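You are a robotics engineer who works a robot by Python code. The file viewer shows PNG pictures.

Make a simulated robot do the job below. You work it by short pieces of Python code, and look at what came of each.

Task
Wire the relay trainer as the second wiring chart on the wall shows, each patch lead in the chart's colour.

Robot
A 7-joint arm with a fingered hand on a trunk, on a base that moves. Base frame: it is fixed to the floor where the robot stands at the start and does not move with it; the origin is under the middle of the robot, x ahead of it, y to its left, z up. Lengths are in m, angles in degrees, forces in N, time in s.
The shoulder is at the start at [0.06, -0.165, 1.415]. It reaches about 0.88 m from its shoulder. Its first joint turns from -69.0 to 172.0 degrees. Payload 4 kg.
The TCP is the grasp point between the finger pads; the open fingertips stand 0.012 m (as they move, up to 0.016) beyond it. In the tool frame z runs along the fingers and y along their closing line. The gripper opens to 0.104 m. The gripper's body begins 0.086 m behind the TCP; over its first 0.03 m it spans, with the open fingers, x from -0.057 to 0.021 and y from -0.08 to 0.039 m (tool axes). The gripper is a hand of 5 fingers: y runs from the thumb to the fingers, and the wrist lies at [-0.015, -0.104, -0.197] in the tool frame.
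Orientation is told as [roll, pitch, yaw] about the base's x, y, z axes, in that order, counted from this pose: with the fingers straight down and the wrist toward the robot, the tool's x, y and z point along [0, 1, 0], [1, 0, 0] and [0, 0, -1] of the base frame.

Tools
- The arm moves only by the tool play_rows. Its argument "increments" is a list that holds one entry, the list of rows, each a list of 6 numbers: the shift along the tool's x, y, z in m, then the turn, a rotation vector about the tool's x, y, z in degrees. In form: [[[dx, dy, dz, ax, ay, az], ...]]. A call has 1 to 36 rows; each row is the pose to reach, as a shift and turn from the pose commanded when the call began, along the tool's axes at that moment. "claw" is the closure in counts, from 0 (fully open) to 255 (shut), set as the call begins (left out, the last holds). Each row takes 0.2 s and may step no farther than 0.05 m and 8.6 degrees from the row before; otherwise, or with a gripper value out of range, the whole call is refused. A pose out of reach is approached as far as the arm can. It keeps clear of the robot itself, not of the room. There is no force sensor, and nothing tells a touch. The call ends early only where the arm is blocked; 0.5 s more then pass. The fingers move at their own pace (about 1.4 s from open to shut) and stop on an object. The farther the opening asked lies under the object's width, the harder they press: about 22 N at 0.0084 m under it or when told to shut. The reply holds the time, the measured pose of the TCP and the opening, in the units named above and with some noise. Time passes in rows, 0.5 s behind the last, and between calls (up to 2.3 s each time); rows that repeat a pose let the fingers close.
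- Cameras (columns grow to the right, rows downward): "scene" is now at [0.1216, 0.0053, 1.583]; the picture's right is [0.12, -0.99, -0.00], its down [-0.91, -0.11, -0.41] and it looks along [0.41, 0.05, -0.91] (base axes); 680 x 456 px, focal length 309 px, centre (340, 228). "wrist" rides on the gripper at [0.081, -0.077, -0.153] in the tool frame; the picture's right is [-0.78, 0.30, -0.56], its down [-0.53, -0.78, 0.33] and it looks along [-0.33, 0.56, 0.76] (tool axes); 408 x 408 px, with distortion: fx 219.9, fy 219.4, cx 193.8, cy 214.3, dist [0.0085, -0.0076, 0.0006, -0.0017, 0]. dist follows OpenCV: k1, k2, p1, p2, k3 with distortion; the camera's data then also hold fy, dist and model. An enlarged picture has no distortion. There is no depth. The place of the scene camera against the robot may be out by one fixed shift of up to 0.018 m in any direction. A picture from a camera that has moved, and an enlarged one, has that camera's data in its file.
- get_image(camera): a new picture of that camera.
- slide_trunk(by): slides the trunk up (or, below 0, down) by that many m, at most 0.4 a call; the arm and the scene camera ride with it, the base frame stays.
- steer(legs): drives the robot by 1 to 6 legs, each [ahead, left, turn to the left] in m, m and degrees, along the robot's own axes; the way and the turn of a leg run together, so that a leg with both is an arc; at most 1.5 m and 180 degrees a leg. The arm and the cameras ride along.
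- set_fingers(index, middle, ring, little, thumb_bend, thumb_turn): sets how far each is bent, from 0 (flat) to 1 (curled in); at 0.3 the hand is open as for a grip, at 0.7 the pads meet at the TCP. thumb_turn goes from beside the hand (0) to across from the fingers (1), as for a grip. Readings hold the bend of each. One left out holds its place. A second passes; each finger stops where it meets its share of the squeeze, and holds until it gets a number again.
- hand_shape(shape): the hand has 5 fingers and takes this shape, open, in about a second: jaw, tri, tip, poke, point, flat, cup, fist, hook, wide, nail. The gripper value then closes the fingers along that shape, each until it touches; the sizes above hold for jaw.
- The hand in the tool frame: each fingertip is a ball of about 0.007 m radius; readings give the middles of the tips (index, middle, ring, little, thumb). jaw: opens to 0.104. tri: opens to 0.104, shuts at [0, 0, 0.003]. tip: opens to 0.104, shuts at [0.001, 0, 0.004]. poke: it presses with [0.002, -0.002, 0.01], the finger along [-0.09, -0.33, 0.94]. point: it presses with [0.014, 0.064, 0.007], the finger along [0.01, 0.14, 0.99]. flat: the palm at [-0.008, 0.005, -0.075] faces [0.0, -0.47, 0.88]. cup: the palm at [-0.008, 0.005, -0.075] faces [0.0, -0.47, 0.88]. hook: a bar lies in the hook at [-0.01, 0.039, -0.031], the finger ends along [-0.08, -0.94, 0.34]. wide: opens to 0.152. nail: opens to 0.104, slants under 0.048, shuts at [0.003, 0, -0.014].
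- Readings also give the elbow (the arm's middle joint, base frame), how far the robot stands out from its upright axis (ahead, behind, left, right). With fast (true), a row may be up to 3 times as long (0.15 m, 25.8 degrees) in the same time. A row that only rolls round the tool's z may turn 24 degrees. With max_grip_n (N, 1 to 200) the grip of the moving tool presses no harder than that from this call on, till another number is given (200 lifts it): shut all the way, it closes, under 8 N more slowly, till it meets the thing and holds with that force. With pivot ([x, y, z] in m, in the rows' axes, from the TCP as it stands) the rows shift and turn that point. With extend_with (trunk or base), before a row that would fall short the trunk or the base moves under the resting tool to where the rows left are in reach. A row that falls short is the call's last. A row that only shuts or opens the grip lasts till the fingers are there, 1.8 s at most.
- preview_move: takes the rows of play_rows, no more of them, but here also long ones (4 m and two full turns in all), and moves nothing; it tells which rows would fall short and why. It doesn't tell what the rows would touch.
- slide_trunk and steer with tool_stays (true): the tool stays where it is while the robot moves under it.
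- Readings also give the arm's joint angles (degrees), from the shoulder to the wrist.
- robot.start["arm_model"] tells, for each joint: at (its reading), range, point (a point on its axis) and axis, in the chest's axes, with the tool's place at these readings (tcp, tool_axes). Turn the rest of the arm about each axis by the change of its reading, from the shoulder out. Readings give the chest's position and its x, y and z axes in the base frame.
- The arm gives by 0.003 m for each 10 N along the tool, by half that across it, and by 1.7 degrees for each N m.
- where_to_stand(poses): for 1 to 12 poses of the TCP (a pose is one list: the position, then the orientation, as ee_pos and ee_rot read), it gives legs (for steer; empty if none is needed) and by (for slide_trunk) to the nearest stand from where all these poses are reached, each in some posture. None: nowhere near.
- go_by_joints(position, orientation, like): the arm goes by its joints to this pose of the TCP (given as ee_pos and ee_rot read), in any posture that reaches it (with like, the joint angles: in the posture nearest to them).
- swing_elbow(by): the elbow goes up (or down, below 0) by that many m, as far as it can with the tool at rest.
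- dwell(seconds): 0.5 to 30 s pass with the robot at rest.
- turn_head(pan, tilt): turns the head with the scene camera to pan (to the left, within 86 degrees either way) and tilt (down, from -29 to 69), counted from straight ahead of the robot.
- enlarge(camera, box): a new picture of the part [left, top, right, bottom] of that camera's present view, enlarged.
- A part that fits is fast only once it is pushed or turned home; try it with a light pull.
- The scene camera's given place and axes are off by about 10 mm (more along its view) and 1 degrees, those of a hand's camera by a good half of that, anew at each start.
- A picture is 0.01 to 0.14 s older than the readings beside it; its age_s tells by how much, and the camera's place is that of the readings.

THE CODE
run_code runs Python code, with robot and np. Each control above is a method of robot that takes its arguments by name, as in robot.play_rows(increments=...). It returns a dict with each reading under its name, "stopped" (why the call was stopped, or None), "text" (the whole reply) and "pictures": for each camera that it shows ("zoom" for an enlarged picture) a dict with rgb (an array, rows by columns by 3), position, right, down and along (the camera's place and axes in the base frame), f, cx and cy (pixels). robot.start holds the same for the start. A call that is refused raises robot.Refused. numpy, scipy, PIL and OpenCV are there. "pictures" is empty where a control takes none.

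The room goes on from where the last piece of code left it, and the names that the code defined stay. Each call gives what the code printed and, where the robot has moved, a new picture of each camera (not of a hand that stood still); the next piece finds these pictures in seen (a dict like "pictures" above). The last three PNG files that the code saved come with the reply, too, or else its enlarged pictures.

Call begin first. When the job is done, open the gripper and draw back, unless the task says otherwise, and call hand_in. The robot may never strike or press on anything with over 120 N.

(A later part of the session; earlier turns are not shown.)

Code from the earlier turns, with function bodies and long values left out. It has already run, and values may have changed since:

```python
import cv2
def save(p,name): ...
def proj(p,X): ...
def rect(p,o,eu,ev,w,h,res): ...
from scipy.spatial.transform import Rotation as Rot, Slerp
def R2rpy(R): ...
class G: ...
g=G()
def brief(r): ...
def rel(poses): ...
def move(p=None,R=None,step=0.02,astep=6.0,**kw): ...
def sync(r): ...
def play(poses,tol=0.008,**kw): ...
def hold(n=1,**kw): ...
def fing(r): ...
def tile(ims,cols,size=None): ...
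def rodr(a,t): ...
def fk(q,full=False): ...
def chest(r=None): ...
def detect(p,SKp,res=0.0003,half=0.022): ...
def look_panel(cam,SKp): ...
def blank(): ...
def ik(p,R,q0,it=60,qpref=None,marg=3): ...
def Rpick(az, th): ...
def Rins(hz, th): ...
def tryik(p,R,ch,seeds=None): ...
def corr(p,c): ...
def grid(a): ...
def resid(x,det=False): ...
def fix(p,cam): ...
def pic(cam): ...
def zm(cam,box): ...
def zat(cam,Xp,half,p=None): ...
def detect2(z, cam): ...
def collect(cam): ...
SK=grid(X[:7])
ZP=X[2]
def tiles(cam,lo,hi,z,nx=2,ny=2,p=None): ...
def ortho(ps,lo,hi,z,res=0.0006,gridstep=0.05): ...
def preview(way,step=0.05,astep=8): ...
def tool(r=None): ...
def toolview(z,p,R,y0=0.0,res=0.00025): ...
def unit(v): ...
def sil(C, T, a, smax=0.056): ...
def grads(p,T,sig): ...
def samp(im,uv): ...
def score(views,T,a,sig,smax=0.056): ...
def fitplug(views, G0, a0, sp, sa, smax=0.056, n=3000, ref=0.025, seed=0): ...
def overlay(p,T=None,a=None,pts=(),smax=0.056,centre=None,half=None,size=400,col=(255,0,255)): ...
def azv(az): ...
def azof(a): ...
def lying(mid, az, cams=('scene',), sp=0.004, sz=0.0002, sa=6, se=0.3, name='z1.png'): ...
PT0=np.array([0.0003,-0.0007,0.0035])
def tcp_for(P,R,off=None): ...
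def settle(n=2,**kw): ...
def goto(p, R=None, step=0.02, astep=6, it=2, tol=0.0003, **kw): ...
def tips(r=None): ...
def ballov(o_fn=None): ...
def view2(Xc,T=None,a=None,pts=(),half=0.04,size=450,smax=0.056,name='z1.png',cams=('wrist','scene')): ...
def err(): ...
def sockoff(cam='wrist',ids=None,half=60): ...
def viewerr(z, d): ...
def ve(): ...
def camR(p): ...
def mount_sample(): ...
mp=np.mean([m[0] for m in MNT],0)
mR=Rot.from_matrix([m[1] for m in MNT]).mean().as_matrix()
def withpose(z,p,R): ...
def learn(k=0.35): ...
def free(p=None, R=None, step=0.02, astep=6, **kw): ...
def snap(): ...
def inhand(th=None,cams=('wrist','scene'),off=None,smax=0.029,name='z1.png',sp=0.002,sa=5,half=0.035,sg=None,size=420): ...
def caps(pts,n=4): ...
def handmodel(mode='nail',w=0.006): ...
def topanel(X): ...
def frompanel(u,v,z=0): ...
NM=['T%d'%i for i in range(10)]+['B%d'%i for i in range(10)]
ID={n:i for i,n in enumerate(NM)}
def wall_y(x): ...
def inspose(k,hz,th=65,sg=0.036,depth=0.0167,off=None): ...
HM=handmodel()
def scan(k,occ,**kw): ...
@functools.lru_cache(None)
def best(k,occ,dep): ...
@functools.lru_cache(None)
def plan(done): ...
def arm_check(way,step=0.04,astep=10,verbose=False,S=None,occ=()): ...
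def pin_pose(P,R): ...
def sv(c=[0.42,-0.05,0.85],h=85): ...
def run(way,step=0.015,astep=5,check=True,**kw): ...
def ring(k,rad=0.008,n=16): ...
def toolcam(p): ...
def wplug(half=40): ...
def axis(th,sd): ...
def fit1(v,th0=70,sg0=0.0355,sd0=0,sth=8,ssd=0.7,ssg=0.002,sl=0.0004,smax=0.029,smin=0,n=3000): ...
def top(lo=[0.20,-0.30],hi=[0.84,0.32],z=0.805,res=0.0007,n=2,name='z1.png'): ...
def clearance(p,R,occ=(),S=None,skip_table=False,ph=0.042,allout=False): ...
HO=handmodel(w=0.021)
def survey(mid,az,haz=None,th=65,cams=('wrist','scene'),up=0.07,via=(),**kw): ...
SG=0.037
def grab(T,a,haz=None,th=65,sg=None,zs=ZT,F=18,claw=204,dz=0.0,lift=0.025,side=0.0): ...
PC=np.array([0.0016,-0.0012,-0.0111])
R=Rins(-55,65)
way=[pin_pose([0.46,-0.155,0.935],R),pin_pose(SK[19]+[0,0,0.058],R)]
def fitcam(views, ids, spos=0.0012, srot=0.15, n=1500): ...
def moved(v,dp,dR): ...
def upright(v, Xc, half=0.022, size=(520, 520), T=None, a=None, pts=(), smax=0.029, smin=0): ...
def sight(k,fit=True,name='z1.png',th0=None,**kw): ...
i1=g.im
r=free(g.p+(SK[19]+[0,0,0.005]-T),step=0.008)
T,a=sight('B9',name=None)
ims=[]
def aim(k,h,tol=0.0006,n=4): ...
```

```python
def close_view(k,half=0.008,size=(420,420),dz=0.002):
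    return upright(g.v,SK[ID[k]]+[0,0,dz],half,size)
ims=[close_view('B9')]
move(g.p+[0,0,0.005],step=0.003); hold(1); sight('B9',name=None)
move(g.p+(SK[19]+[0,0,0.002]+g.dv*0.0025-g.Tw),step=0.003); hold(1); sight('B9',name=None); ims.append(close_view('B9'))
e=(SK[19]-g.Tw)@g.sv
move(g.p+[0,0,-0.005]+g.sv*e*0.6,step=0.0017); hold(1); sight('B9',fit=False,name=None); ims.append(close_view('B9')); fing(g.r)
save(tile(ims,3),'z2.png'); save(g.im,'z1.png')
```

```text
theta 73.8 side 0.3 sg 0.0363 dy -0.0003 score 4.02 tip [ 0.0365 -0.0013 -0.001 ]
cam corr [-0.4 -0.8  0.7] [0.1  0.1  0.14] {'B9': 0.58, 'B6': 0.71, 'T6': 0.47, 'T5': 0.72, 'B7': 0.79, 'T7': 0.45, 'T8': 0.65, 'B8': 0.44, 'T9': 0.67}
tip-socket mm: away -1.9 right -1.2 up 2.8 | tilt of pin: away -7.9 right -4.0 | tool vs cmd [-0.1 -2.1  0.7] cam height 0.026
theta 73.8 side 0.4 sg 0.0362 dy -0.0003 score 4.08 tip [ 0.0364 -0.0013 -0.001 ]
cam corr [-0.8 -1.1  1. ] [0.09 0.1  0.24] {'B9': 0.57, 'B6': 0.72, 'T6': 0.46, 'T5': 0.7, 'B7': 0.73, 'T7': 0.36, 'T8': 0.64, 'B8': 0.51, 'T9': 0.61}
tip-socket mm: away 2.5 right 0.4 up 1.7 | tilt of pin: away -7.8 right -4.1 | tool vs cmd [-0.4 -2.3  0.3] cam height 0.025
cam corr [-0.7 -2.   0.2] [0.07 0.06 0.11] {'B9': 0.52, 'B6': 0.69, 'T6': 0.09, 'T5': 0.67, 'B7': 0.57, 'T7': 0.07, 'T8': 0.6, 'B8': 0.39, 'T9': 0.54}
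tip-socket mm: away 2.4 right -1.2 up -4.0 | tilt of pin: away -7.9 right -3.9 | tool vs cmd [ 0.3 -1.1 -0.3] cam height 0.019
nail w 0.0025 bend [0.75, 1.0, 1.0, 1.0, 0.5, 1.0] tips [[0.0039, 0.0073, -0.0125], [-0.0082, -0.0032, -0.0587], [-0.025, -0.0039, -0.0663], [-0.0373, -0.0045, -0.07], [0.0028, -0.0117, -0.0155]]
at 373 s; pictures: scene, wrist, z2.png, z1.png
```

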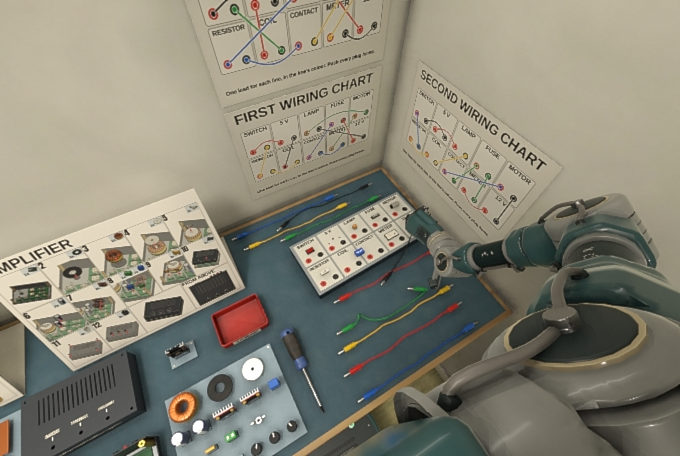

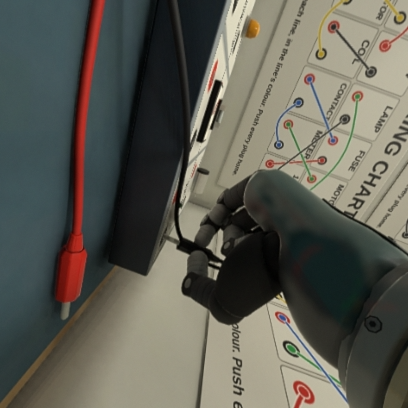

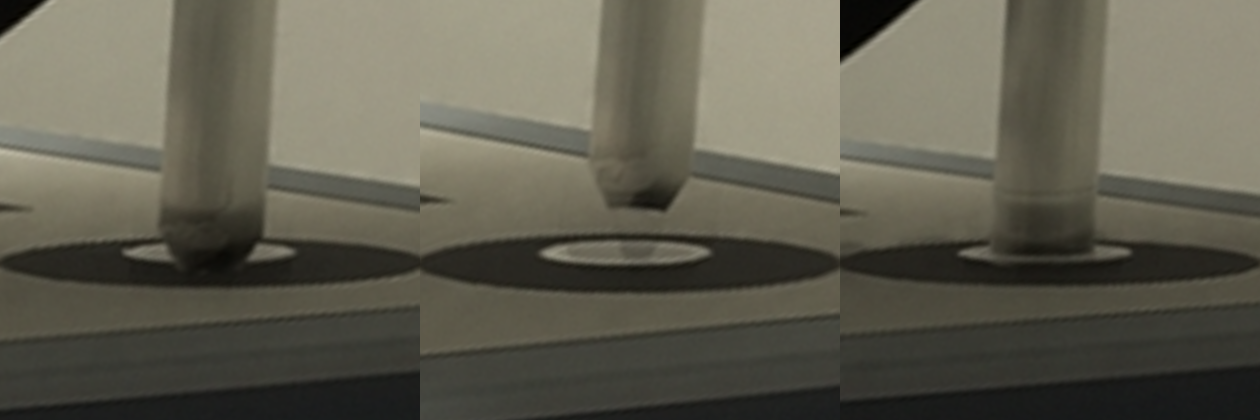

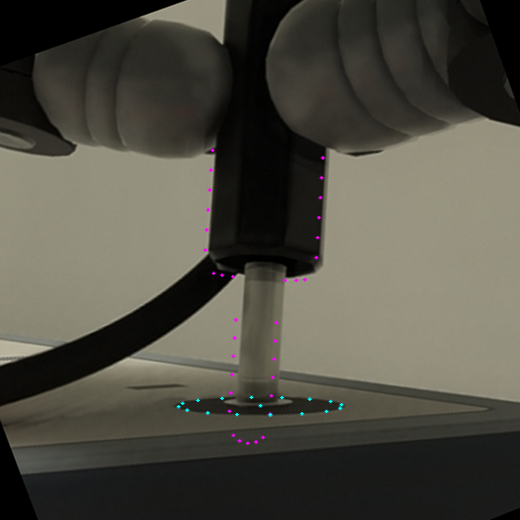

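```python
ims=[]
hv=g.aw.copy(); hv[2]=0
move(g.p+hv*0.034+[0,0,-0.002]+g.sv*0.0005,step=0.0015); hold(1)
g.at=g.tR.T@np.array([0,0,-1.]); sg=0.0362; g.Tt=PC+g.at*sg
sight('B9',fit=False,name=None); ims.append(g.im); fing(g.r)
move(g.p+[0,0,-0.005],step=0.0015); hold(1); sight('B9',fit=False,name=None); ims.append(g.im); fing(g.r)
save(tile(ims,2),'z1.png')
```

```text
cam corr [-0.6 -1.8 -1. ] [0.13 0.01 0.06] {'B9': 0.52, 'B6': 0.69, 'T6': 0.22, 'T5': 0.65, 'B7': 0.56, 'T7': 0.16, 'T8': 0.57, 'B8': 0.37, 'T9': 0.52}
tip-socket mm: away 2.5 right 0.6 up -5.0 | tilt of pin: away 0.0 right 0.0 | tool vs cmd [-0.8 -2.2  1.1] cam height 0.018
nail w 0.0026 bend [0.75, 1.0, 1.0, 1.0, 0.5, 1.0] tips [[0.004, 0.0071, -0.0132], [-0.0082, -0.0032, -0.0587], [-0.025, -0.0039, -0.0663], [-0.0373, -0.0045, -0.07], [0.0031, -0.012, -0.0158]]
cam corr [-1.3 -1.6 -1.1] [ 0.15  0.   -0.01] {'B9': 0.49, 'B6': 0.67, 'T6': 0.17, 'T5': 0.65, 'B7': 0.47, 'T7': 0.19, 'T8': 0.52, 'B8': 0.37, 'T9': 0.44}
tip-socket mm: away 2.8 right -0.0 up -7.7 | tilt of pin: away 0.1 right -0.0 | tool vs cmd [-0.2 -1.8  3.4] cam height 0.015
nail w 0.0028 bend [0.75, 1.0, 1.0, 1.0, 0.5, 1.0] tips [[0.004, 0.0071, -0.0132], [-0.0082, -0.0032, -0.0587], [-0.025, -0.0039, -0.0663], [-0.0373, -0.0045, -0.07], [0.0018, -0.0121, -0.0153]]
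at 376 s; pictures: scene, wrist, z1.png
```

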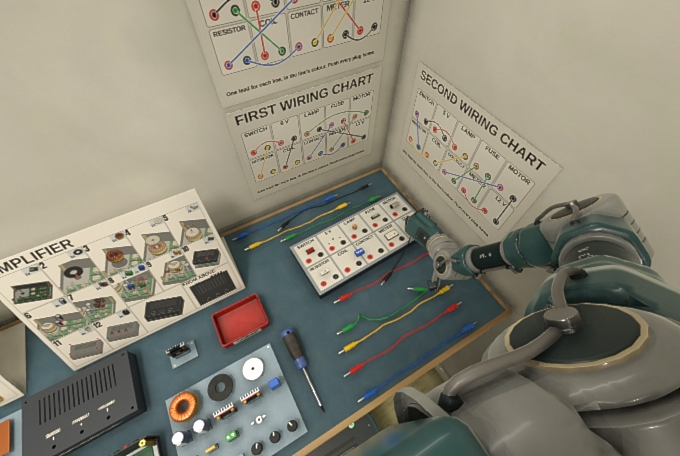

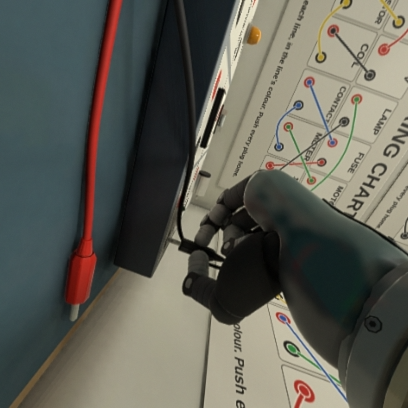

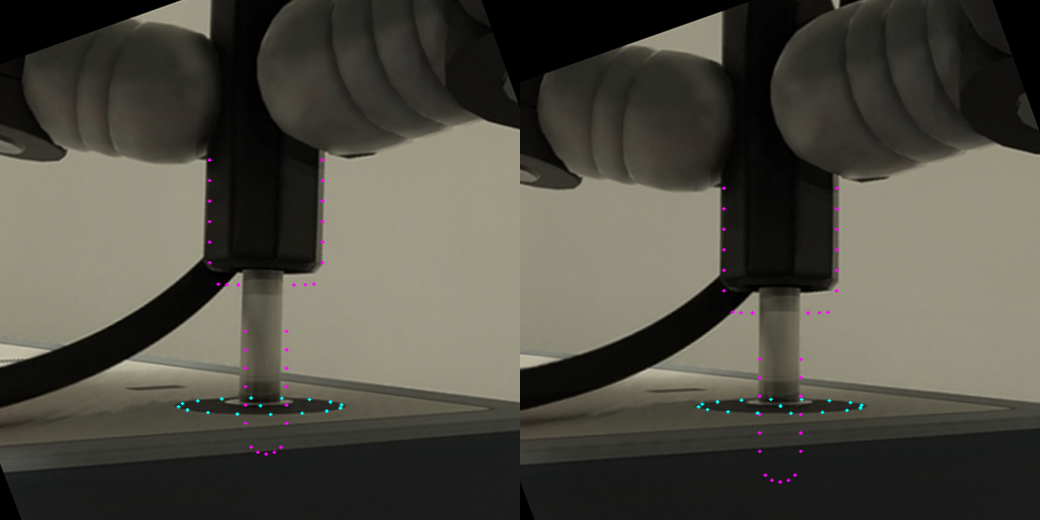

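```python
ims=[]
for i in range(2):
    move(g.p+[0,0,-0.004],step=0.0015); hold(1); sight('B9',fit=False,name=None); ims.append(g.im); fing(g.r)
save(tile(ims,2),'z1.png')
```

```text
cam corr [ 0.1 -0.2  0.5] [0.12 0.09 0.1 ] {'B9': 0.46, 'B6': 0.66, 'T6': 0.1, 'T5': 0.61, 'B7': 0.42, 'T7': 0.02, 'T8': 0.46, 'B8': 0.37, 'T9': 0.38}
tip-socket mm: away 3.8 right 0.1 up -9.2 | tilt of pin: away 0.4 right -0.1 | tool vs cmd [ 0.4 -2.4  5.9] cam height 0.013
nail w 0.0027 bend [0.75, 1.0, 1.0, 1.0, 0.5, 1.0] tips [[0.004, 0.0071, -0.0132], [-0.0082, -0.0032, -0.0587], [-0.025, -0.0039, -0.0663], [-0.0373, -0.0045, -0.07], [0.0018, -0.0121, -0.0153]]
cam corr [-0.6 -0.6 -0. ] [0.16 0.16 0.01] {'B9': 0.42, 'B6': 0.58, 'T6': 0.08, 'T5': 0.46, 'B7': 0.28, 'T7': 0.05, 'T8': 0.29, 'B8': 0.33, 'T9': 0.23}
tip-socket mm: away 2.1 right -0.0 up -14.2 | tilt of pin: away 0.2 right -0.1 | tool vs cmd [-1.  -1.4  4.9] cam height 0.008
nail w 0.004 bend [0.76, 1.0, 1.0, 1.0, 0.5, 1.0] tips [[0.0036, 0.0067, -0.0138], [-0.0082, -0.0032, -0.0587], [-0.025, -0.0039, -0.0663], [-0.0373, -0.0045, -0.07], [0.0018, -0.0121, -0.0153]]
at 378 s; pictures: scene, wrist, z1.png
```

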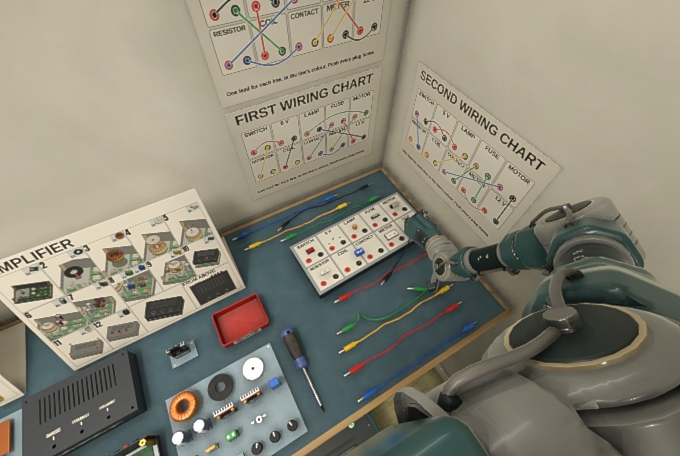

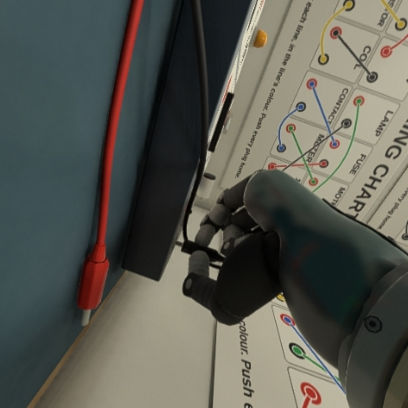

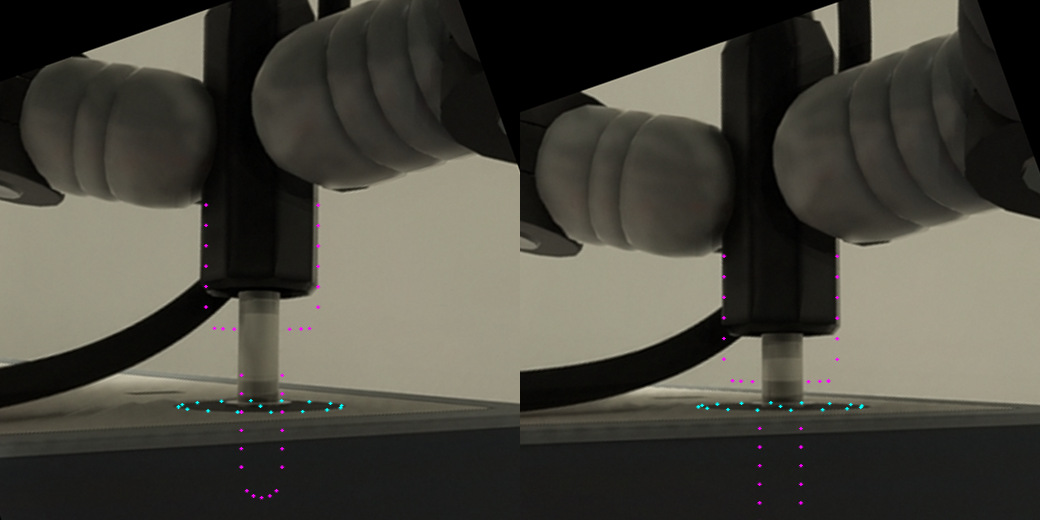

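```python
def side(k,name=None,half=0.025,zc=0.014):
    w=pic('wrist'); v=zat('wrist',SK[ID[k]]+[0,0,zc],40,w); g.v=v
    im=upright(v,SK[ID[k]]+[0,0,zc],half,(400,400))
    if name: save(im,name)
    return im
ims=[]
r=hold(3,claw=255,max_grip_n=24); fing(r)
for i in range(3):
    move(g.p+[0,0,-0.003],step=0.0015,tol=0.012); hold(1); print(err(),g.r['grip_width']); ims.append(side('B9'))
save(tile(ims,3),'z1.png')
```

```text
nail w 0.0039 bend [0.76, 1.0, 1.0, 1.0, 0.5, 1.0] tips [[0.0036, 0.0067, -0.0138], [-0.0082, -0.0032, -0.0587], [-0.025, -0.0039, -0.0663], [-0.0373, -0.0045, -0.07], [0.0018, -0.0121, -0.0153]]
(array([-0.7,  0.2,  8.1]), array([-0.3, -0.4,  0.1])) 0.004
(array([-1.9,  0.5,  6.3]), array([-0.2, -0.5,  0.1])) 0.0048
(array([-1.1, -0.1,  8.8]), array([-0.1, -0.7,  0.1])) 0.0048
at 382 s; pictures: scene, wrist, z1.png
```

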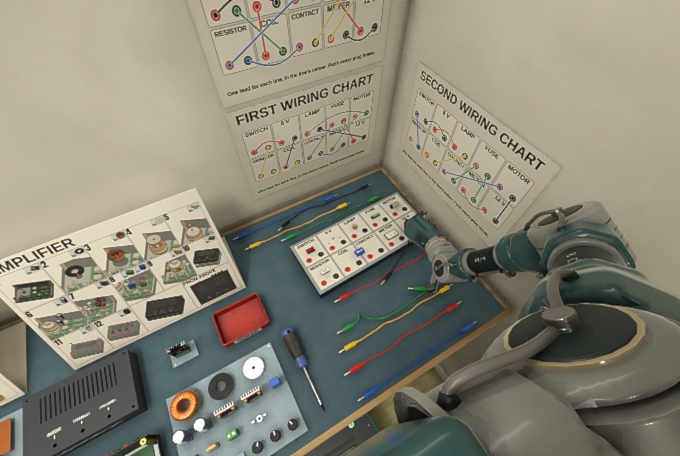

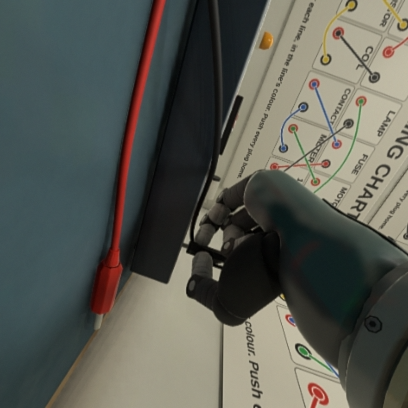

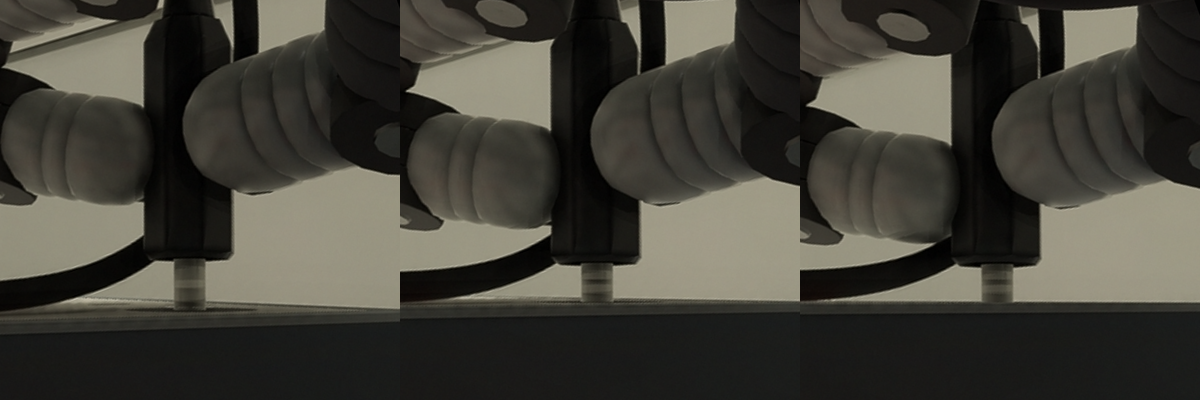

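```python
move(g.p+[0,0,0.007],step=0.002,tol=0.012); hold(1); print(err())
ims=[side('B9')]
r=hold(4,claw=212); print(err()); fing(r); ims.append(side('B9'))
r=move(g.p+[0,0,0.014],step=0.004); hold(1); print(err()); learn()
sight('B9',fit=False,name=None); ims.append(side('B9'))
pin=g.tp+g.tR@PC; d=(pin-SK[19])*1000; print('pinch axis - socket: away %.1f right %.1f up %.1f'%(d@g.dv,d@g.sv,d[2]))
save(tile(ims,3),'z1.png')
```

```text
(array([-0.6, -0.1,  2.5]), array([-0.1, -0.1,  0.2]))
(array([ 0.1, -0.7,  1.9]), array([-0.2, -0.2,  0.2]))
nail w 0.0176 bend [0.72, 0.93, 0.95, 0.96, 0.5, 1.0] tips [[0.0026, 0.0157, -0.0129], [-0.0083, -0.0045, -0.0472], [-0.0246, -0.0072, -0.056], [-0.0359, -0.0085, -0.0621], [0.0028, -0.017, -0.0153]]
(array([-0.7, -1.8, -1.2]), array([-0.1, -0.1,  0.1]))
cam corr [ 0.6 -1.  -0.6] [0.14 0.08 0.12] {'B9': 0.49, 'B6': 0.66, 'T6': 0.24, 'T5': 0.66, 'B7': 0.47, 'T7': 0.12, 'T8': 0.53, 'B8': 0.36, 'T9': 0.43}
tip-socket mm: away 3.2 right 0.8 up -7.7 | tilt of pin: away 0.2 right -0.1 | tool vs cmd [-0.1 -2.1 -0.2] cam height 0.015
pinch axis - socket: away 3.1 right 0.9 up 28.5
at 387 s; pictures: scene, wrist, z1.png
```

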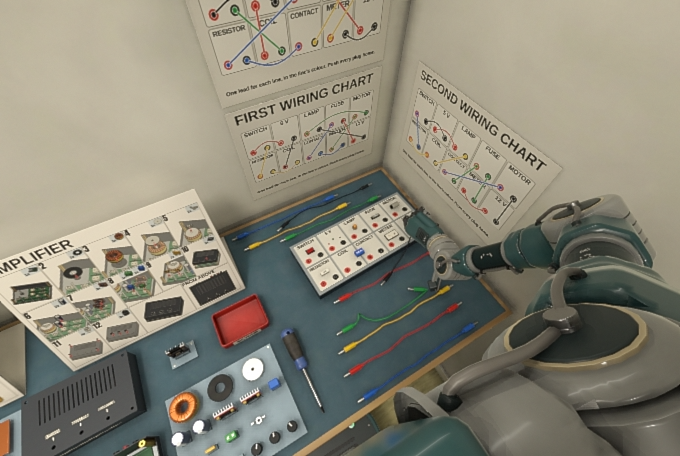

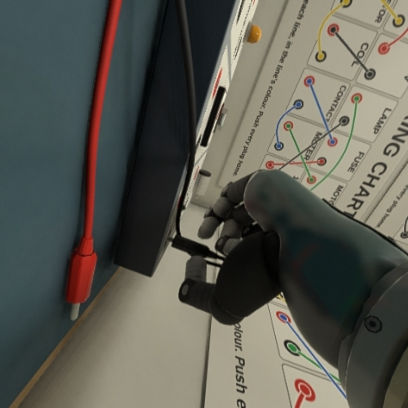

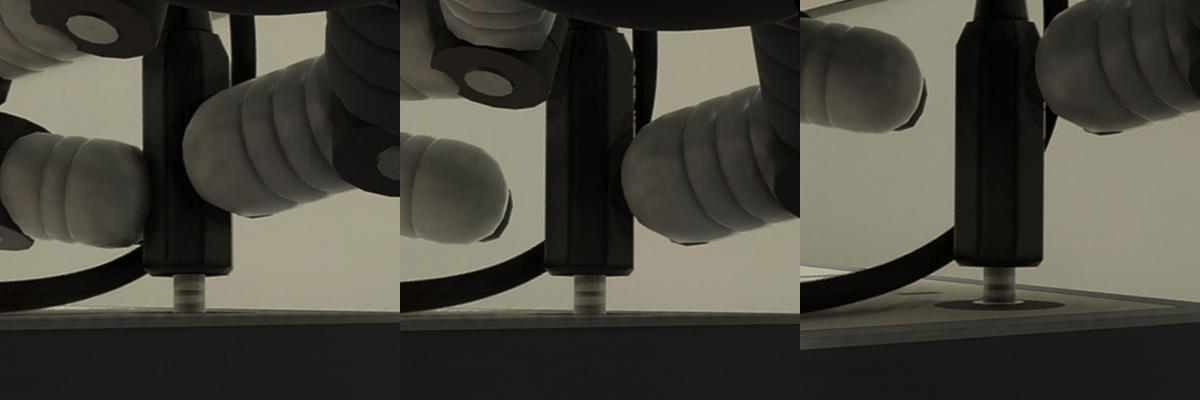

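```python
move(g.p+[0,0,0.0115]-g.sv*0.0005-g.dv*0.0003,step=0.004); hold(1); print(err())
ims=[side('B9',half=0.03,zc=0.022)]
r=hold(1,claw=255,max_grip_n=6); r=hold(3); r=hold(3,claw=255,max_grip_n=15); print(err()); fing(r); ims.append(side('B9',half=0.03,zc=0.022))
for i in range(4):
    move(g.p+[0,0,-0.003],step=0.0015,tol=0.012); hold(1); print(err(),g.r['grip_width']); ims.append(side('B9',half=0.03,zc=0.022))
save(tile(ims,3),'z1.png')
```

```text
(array([0.1, 0.2, 1.5]), array([-0.1, -0.1,  0.1]))
(array([1.3, 0.2, 2.9]), array([-0.1, -0.3,  0.1]))
nail w 0.0001 bend [0.77, 1.0, 1.0, 1.0, 1.0, 1.0] tips [[0.0053, 0.0021, -0.0146], [-0.0093, -0.0026, -0.0593], [-0.0249, -0.0049, -0.065], [-0.0373, -0.0051, -0.0701], [0.002, -0.0068, -0.0173]]
(array([ 0.9, -0.3,  5.8]), array([-0.1, -0.4, -0. ])) 0.0001
(array([ 1.9, -1.1,  4.1]), array([-0.1, -0.3, -0. ])) 0.0001
(array([ 0.2, -2.1,  6.6]), array([-0.2, -0.6, -0.1])) 0.0001
(array([ 1.3, -1.4,  8.9]), array([-0.3, -0.7, -0.1])) 0.0001
at 396 s; pictures: scene, wrist, z1.png
```

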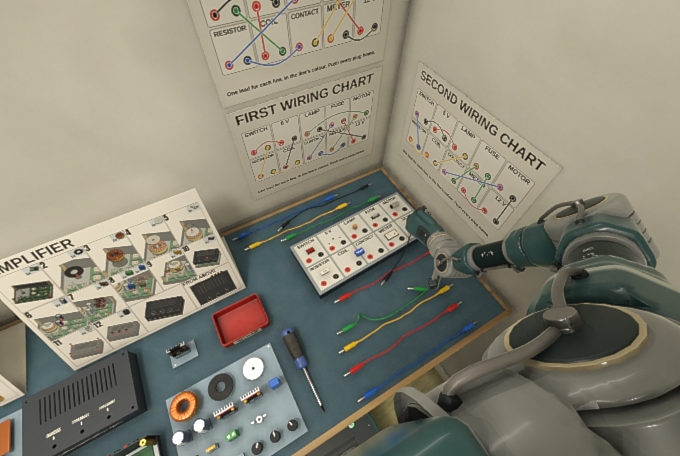

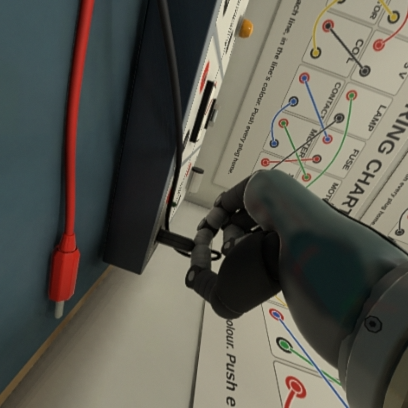

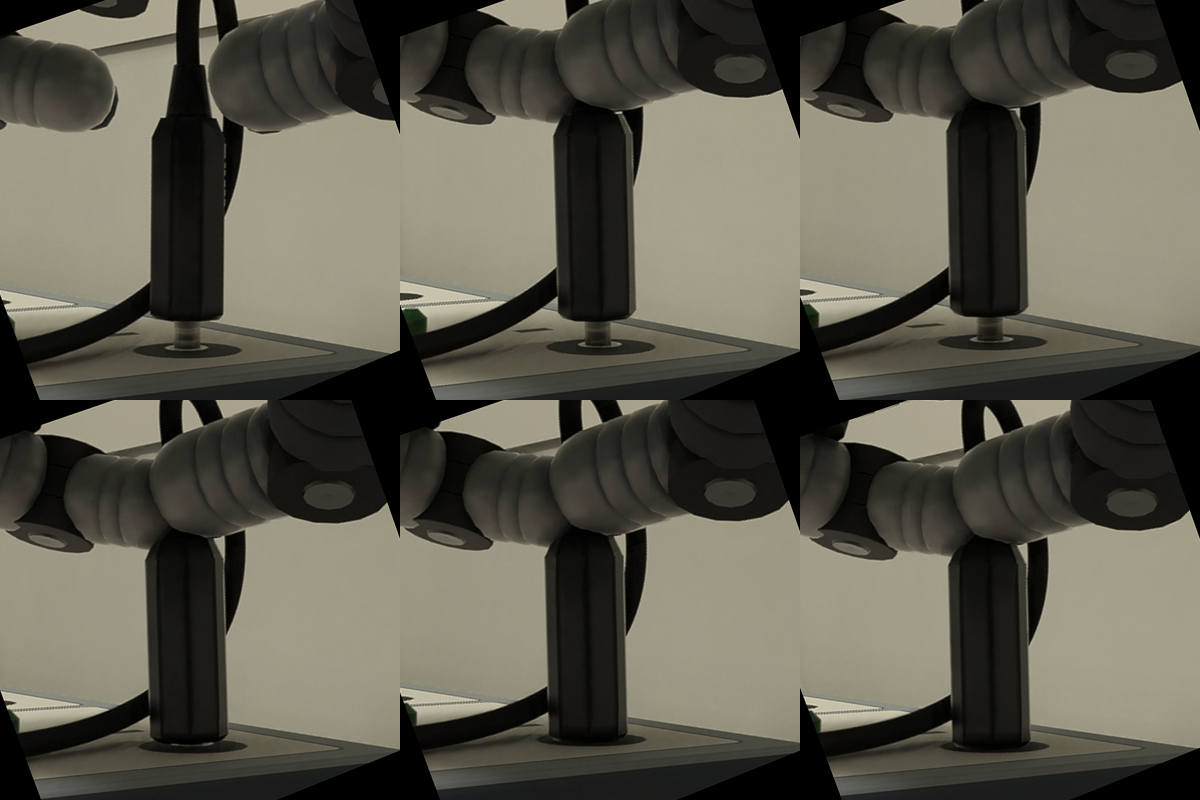

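```python
move(g.p+[0,0,0.009],step=0.003,tol=0.012); r=hold(4,claw=204); print(err())
ims=[side('B9',half=0.03,zc=0.022),upright(zat('wrist',SK[19],34),SK[19]+[0,0,0.003],0.012,(400,400))]
def hdir(R=None):
    R=g.R if R is None else R; h=R[:,2].copy(); h[2]=0; return unit(h)
g.occ.append('B9')
free(g.p-hdir()*0.035+[0,0,0.005],step=0.01)
way=[(g.p+[-0.03,0.03,0.06],g.R),pin_pose([0.42,-0.03,0.96],Rpick(90,100))]
arm_check(way); run(way,0.02)
way=[pin_pose([0.40,0.10,0.96],Rpick(90,80))]; arm_check(way); r=run(way,0.02); brief(r)
save(tile(ims,2),'z2.png')
im=top([0.30,-0.30],[0.70,0.10],res=0.0005)
```

```text
(array([1. , 1.3, 1.6]), array([-0.2, -0.1,  0.1]))
ik True q end [ 33.  83. -89. 121.  -4. -47.  87.] elbow-wall 0.087 worst (0.0623, 'meter', 3, array([ 0.505, -0.175,  0.903]))
ik True q end [ 29.  75. -88. 127.  -9. -44. 101.] elbow-wall 0.089 worst (0.1308, 'box', 3, array([ 0.415, -0.001,  0.946]))
t 405.8 pos [0.4034, 0.0991, 0.9466] rot [10.0, -0.1, -0.1] w 0.0218 q [31.2, 75.1, -89.8, 127.1, -8.6, -44.5, 101.2] elb [0.1854, -0.186, 1.3249] stop None
at 406 s; pictures: scene, wrist, z2.png, z1.png
```

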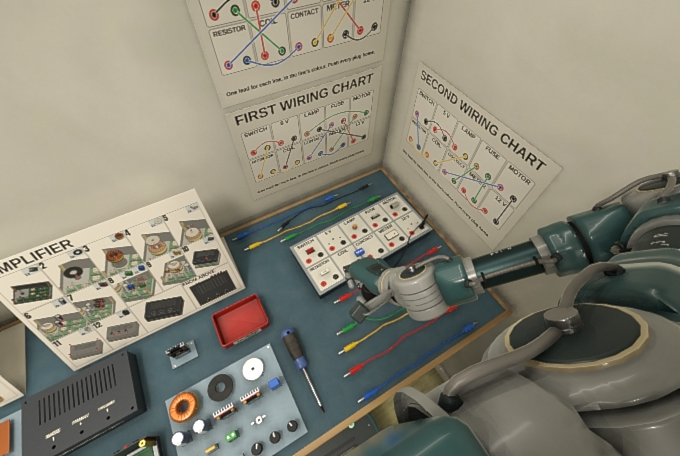

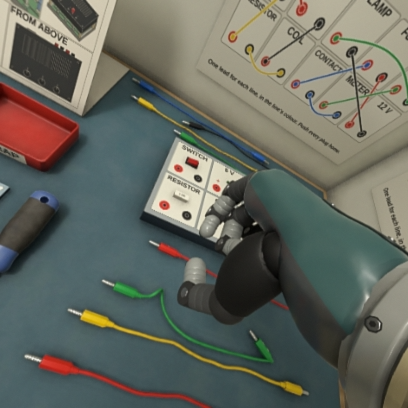

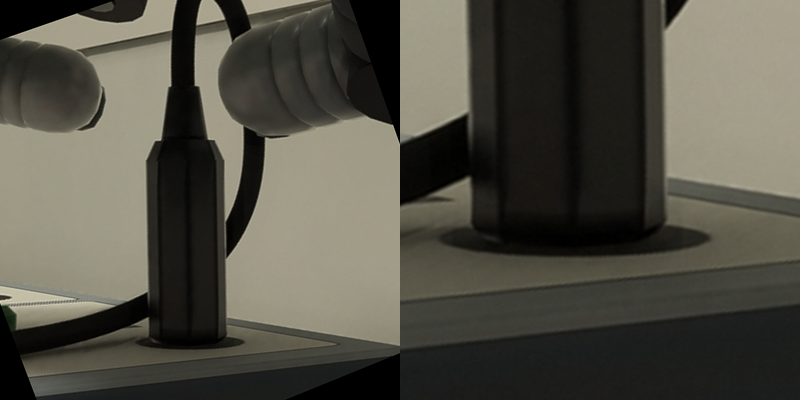

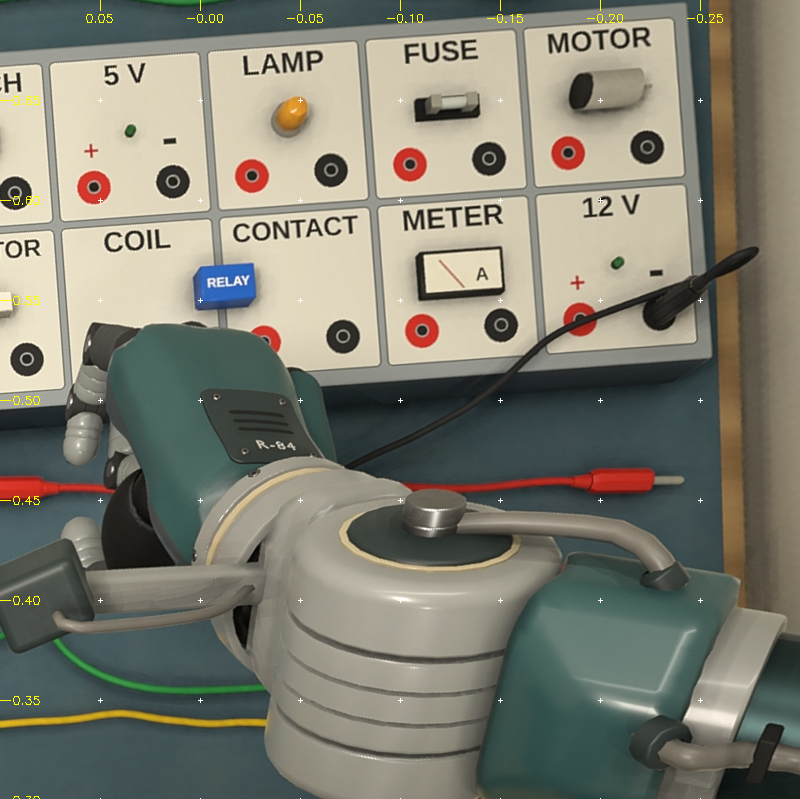

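```python
r=robot.swing_elbow(by=-0.18); g.r=r; brief(r)
way=[pin_pose([0.41,-0.12,0.93],Rpick(90,70))]; arm_check(way); r=run(way,0.025); brief(r)
im=top([0.33,-0.20],[0.56,0.10],res=0.0004,n=1)
```

```text
t 408.8 pos [0.4028, 0.099, 0.9475] rot [9.9, -0.1, -0.1] w 0.0218 q [-32.5, 25.1, 3.4, 126.9, 23.3, -54.5, 15.4] elb [-0.0176, -0.0063, 1.1422] stop None
ik True q end [-36.  51.  15.  90.  95. -37. -29.] elbow-wall 0.159 worst (0.0239, 'wall', 69, array([ 0.41 , -0.118,  0.916]))
t 412.1 pos [0.4112, -0.117, 0.9184] rot [20.1, -0.3, 0.2] w 0.0218 q [-35.9, 49.2, 17.5, 91.7, 91.8, -39.1, -27.5] elb [0.0204, -0.1248, 1.2249] stop None
at 412 s; pictures: scene, wrist, z1.png
```

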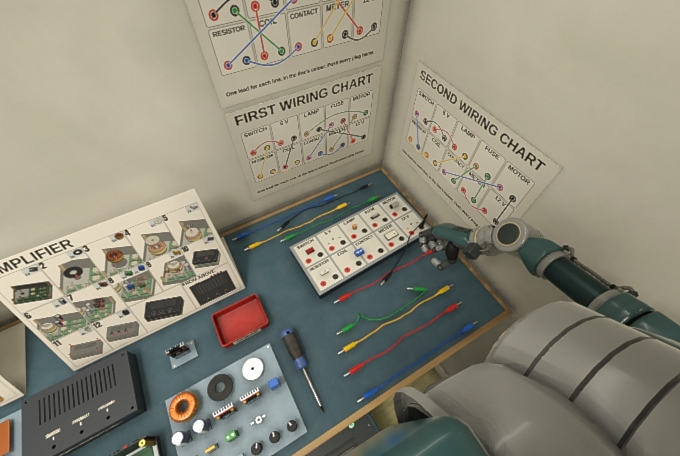

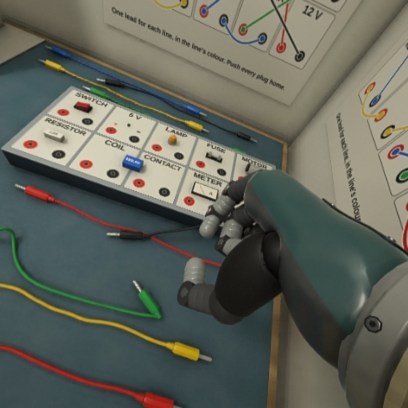

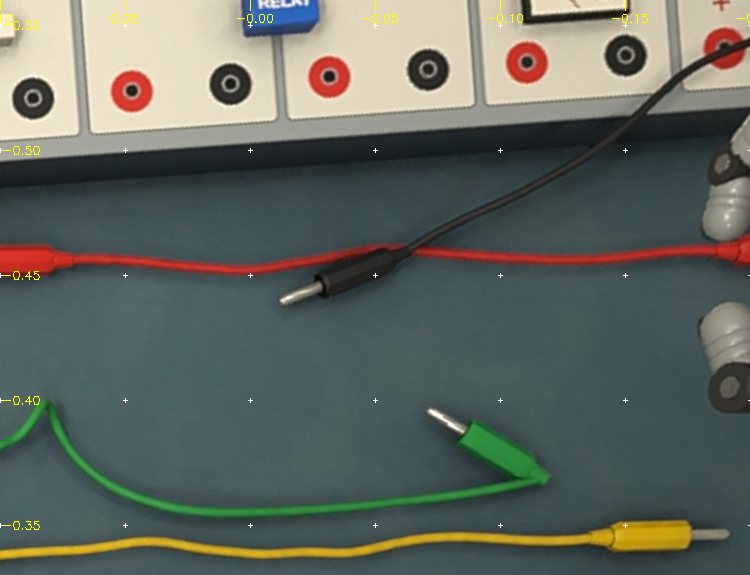

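```python
T,a=lying([0.450,-0.040,0.805],112,('wrist','scene'),sz=0.001,se=2,name=None); ov=g.ov
HT=handmodel('tip',0.016)
def tip_pose(P,R): return (np.array(P,float)-R@PT0,R)
P=T-a*0.034; P[2]=0.8135
for az in (95,100,110):
    R=Rpick(az,90); print(az,clearance(*tip_pose(P,R),g.occ,HT,True,allout=True))
R=Rpick(102,90)
r=robot.hand_shape(shape='tip'); r=hold(3,claw=214)
run([tip_pose(P+[-0.01,0,0.09],R),tip_pose(P+[0,0,0.02],R)],0.02)
move(*tip_pose(P,R),step=0.005); hold(1); print(err())
ims=view2(P,name=None,size=400,half=0.05,cams=('wrist',))
Q=np.array([0.420,-0.055,P[2]])
move(*tip_pose((P+Q)/2,Rpick(98,90)),step=0.004); hold(1); print(err()); ims+=view2((P+Q)/2,name=None,size=400,half=0.05,cams=('wrist',))
move(*tip_pose(Q,Rpick(92,90)),step=0.004); hold(1); print(err()); ims+=view2(Q,name=None,size=400,half=0.05,cams=('wrist',))
save(tile(ov+ims,3),'z1.png')
```

```text
tip [ 0.4394 -0.0121  0.8071] pinch [ 0.4527 -0.0466  0.8066] az 111.1 el 0.9 [1.92 2.25]
95 [('box', 5, 6), ('relay', 45, 7), ('meter', 53, 48), ('led2', 117, 48)]
100 [('box', 5, 6), ('relay', 45, 7), ('meter', 49, 48), ('led2', 116, 48)]
110 [('box', 7, 6), ('meter', 44, 48), ('relay', 45, 7), ('led2', 117, 48)]
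(array([ 0. , -1.5, -1.8]), array([-0. ,  0.1, -0.1]))
(array([-0.2,  1.4, -3.2]), array([ 0.1,  0. , -0.3]))
(array([-0.5, -0.9, -0.7]), array([ 0.2, -0.1,  0. ]))
at 424 s; pictures: scene, wrist, z1.png
```

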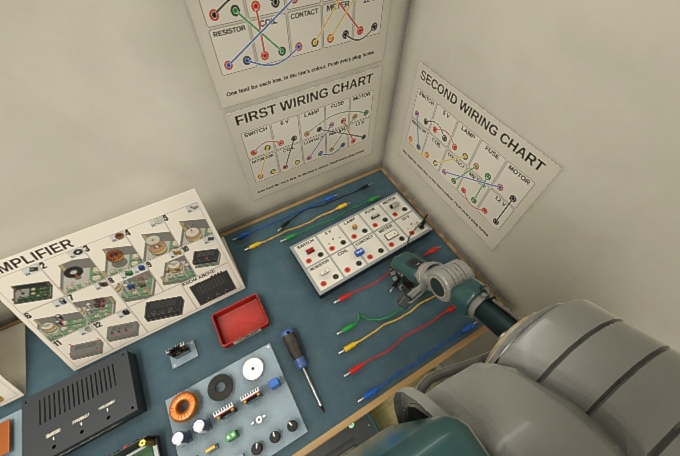

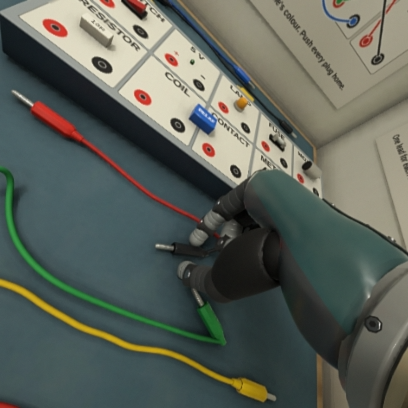

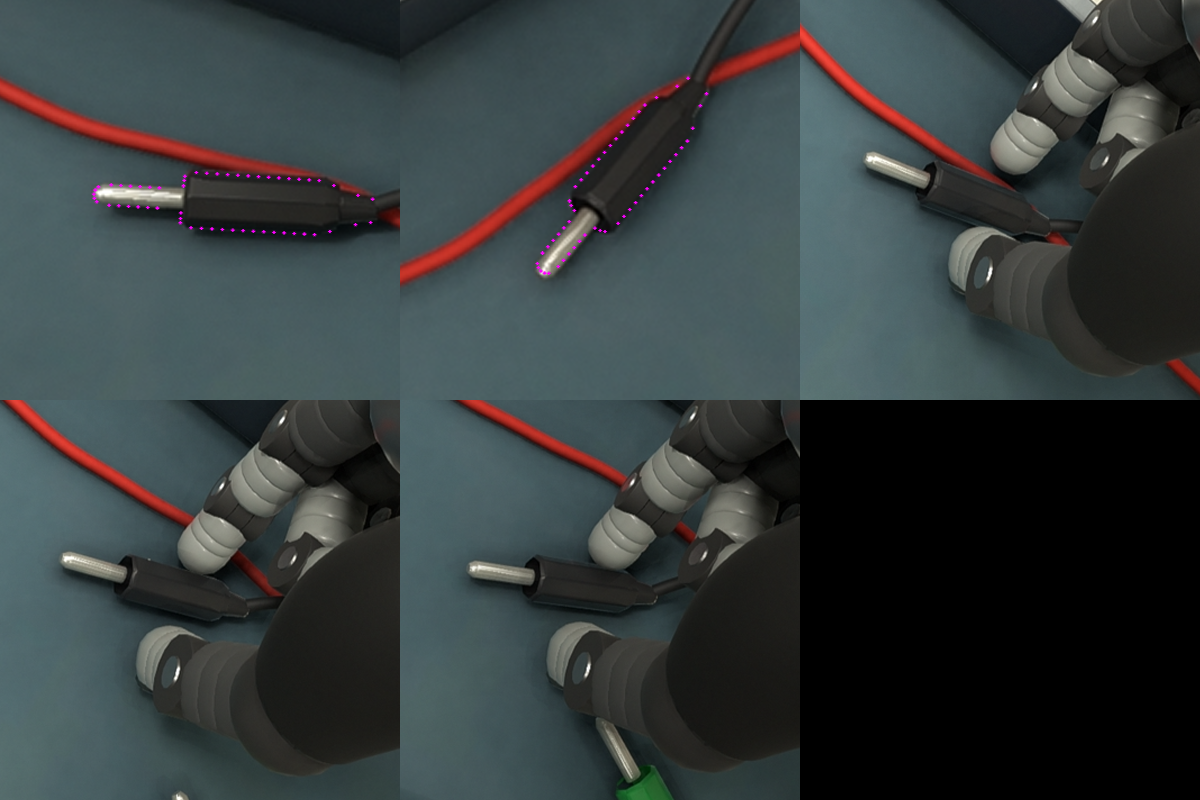

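```python
R=Rpick(90,90)
free(g.p+[0,0,0.03],step=0.01)
free(*tip_pose([0.386,-0.052,0.835],R),claw=248); free(*tip_pose([0.386,-0.052,0.818],R),step=0.01)
move(*tip_pose([0.386,-0.052,0.8112],R),step=0.004)
move(*tip_pose([0.392,-0.108,0.8112],R),step=0.006); print(err())
free(g.p+[0,0.005,0.05],step=0.012)
r=robot.hand_shape(shape='nail')
T,a=survey([0.423,-0.048,0.805],112,haz=105,sp=0.005,sa=10); ov=g.ov
save(tile(ov+[top([0.33,-0.17],[0.53,0.03],res=0.0005,n=1,name=None)],3),'z1.png')
print(clearance(*pin_pose(np.r_[(T-a*SG)[:2],0.8075],Rpick(azof(a),65)),g.occ,HO,True,allout=True))
```

```text
(array([-0.8, -2.4,  0.1]), array([-0.1,  0.1,  0. ]))
ik True q end [-19.  52.  -3.  73. 112. -47. -54.] elbow-wall 0.144 worst (0.0092, 'wall', 69, array([ 0.415, -0.093,  0.861]))
t 436.7 pos [0.416, -0.0928, 0.8612] rot [24.9, -0.2, 15.0] w 0.0209 q [-19.5, 50.6, 0.0, 73.7, 108.9, -48.1, -53.3] elb [0.0785, -0.1282, 1.1997] stop None
tip [ 0.4145 -0.0219  0.8059] pinch [ 0.4283 -0.0562  0.8057] az 111.9 el 0.2 [1.36 2.05]
[('box', 9, 7), ('wall', 40, 69), ('meter', 43, 46), ('relay', 58, 7)]
at 437 s; pictures: scene, wrist, z1.png
```

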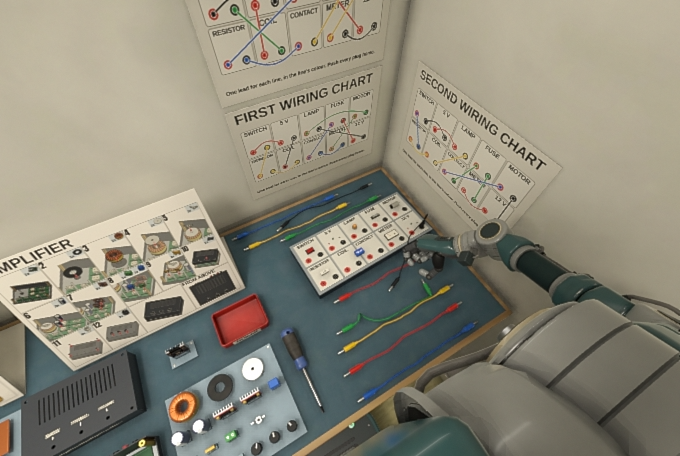

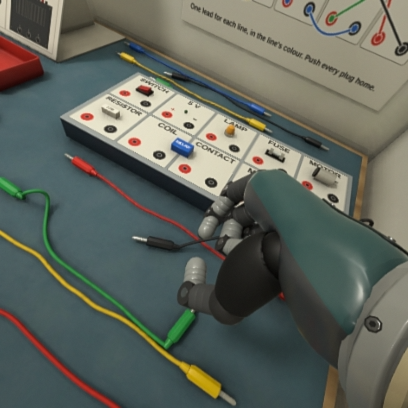

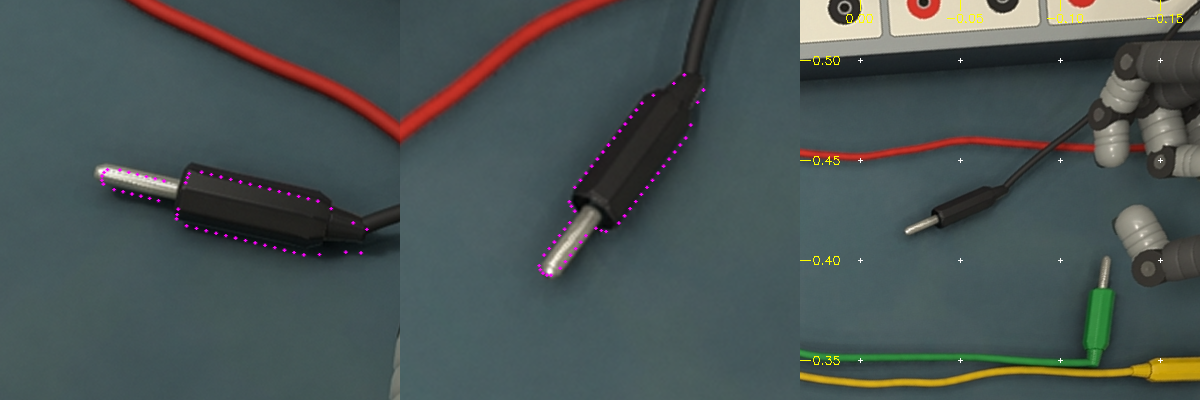

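```python
T2=T+np.array([0.0007,0,0])
grab(T2,a,110,th=67)
for h in (-30,-35,-40,-45,-50,-60,-70):
    print(h,[clearance(*inspose('T9',h,depth=d),g.occ,HM,allout=True) for d in (0.0,0.007)])
```

```text
clear [('box', 7, 7), ('meter', 44, 46), ('wall', 48, 69), ('relay', 57, 7)]
down (array([-0.3,  1. ,  1.1]), array([ 0.1,  0.1, -0.1]))
shut (array([-0. ,  0.8,  0.7]), array([ 0.1,  0.1, -0.2])) 0.0073
width 0.0056 [0.0043, 0.0078, -0.0147] [0.003, -0.0127, -0.014]
theta 51.8 side -0.4 sg 0.0369 dy 0.0004 score 2.20 tip [ 0.0306 -0.0011  0.0117]
-30 [[('wall', 6, 69), ('B9', 7, 23), ('motor', 13, 3), ('box', 27, 0)], [('B9', 1, 23), ('wall', 6, 69), ('motor', 7, 3), ('box', 20, 0)]]
-35 [[('B9', 8, 22), ('motor', 12, 3), ('wall', 23, 69), ('box', 27, 0)], [('B9', 3, 23), ('motor', 6, 3), ('box', 20, 0), ('wall', 23, 69)]]
-40 [[('B9', 9, 22), ('motor', 12, 3), ('box', 27, 0), ('meter', 37, 11)], [('B9', 5, 22), ('motor', 5, 3), ('box', 20, 0), ('meter', 31, 11)]]
-45 [[('B9', 11, 21), ('motor', 11, 3), ('box', 27, 0), ('table', 38, 75)], [('motor', 5, 3), ('B9', 7, 21), ('box', 20, 0), ('table', 31, 75)]]
-50 [[('motor', 11, 2), ('B9', 12, 19), ('box', 27, 0), ('led2', 37, 18)], [('motor', 4, 3), ('B9', 9, 21), ('box', 20, 0), ('led2', 30, 18)]]
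-60 [[('motor', 11, 2), ('B9', 15, 19), ('box', 27, 0), ('led2', 33, 17)], [('motor', 4, 2), ('B9', 13, 19), ('box', 20, 0), ('led2', 27, 18)]]
-70 [[('motor', 10, 1), ('box', 13, 75), ('B9', 22, 19), ('led2', 31, 17)], [('motor', 3, 2), ('box', 8, 75), ('B9', 20, 19), ('led2', 24, 17)]]
at 446 s; pictures: scene, wrist, z1.png
```

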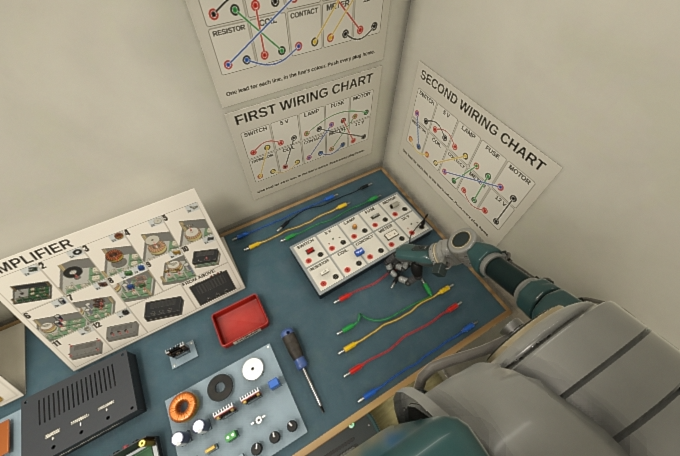

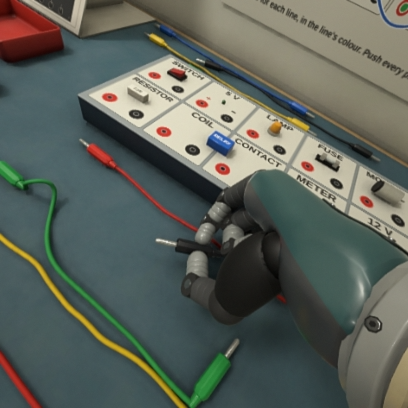

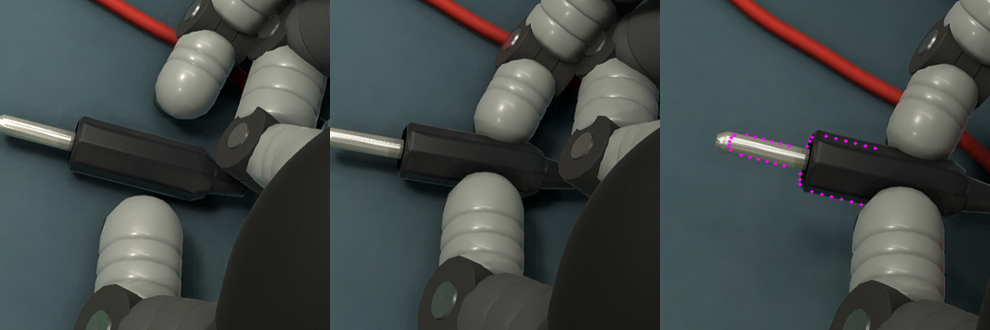

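```python
T,a=inhand(67,sg=0.039,sa=8,sp=0.003,name=None)
v=wplug(40); Tt,at=fit1(v,67,0.039,sd0=-5,sth=3,ssd=5,sl=0.001)
save(tile(g.ov+[overlay(v,Tt,at,smax=0.029,half=0.035,size=420)],3),'z1.png')
```

```text
tip [ 0.4119 -0.0246  0.8305] axis [-0.4954  0.8685  0.0162] | tool tip [ 0.0366 -0.0078  0.0023] theta 67.7 side -9.8 pinch at 0.0381 off axis [-0.0011 -0.0008  0.0024] [2.93 2.55]
theta 67.2 side -9.0 sg 0.0372 dy 0.0011 score 2.78 tip [ 0.0354 -0.0059  0.0031]
at 446 s; pictures: z1.png
```

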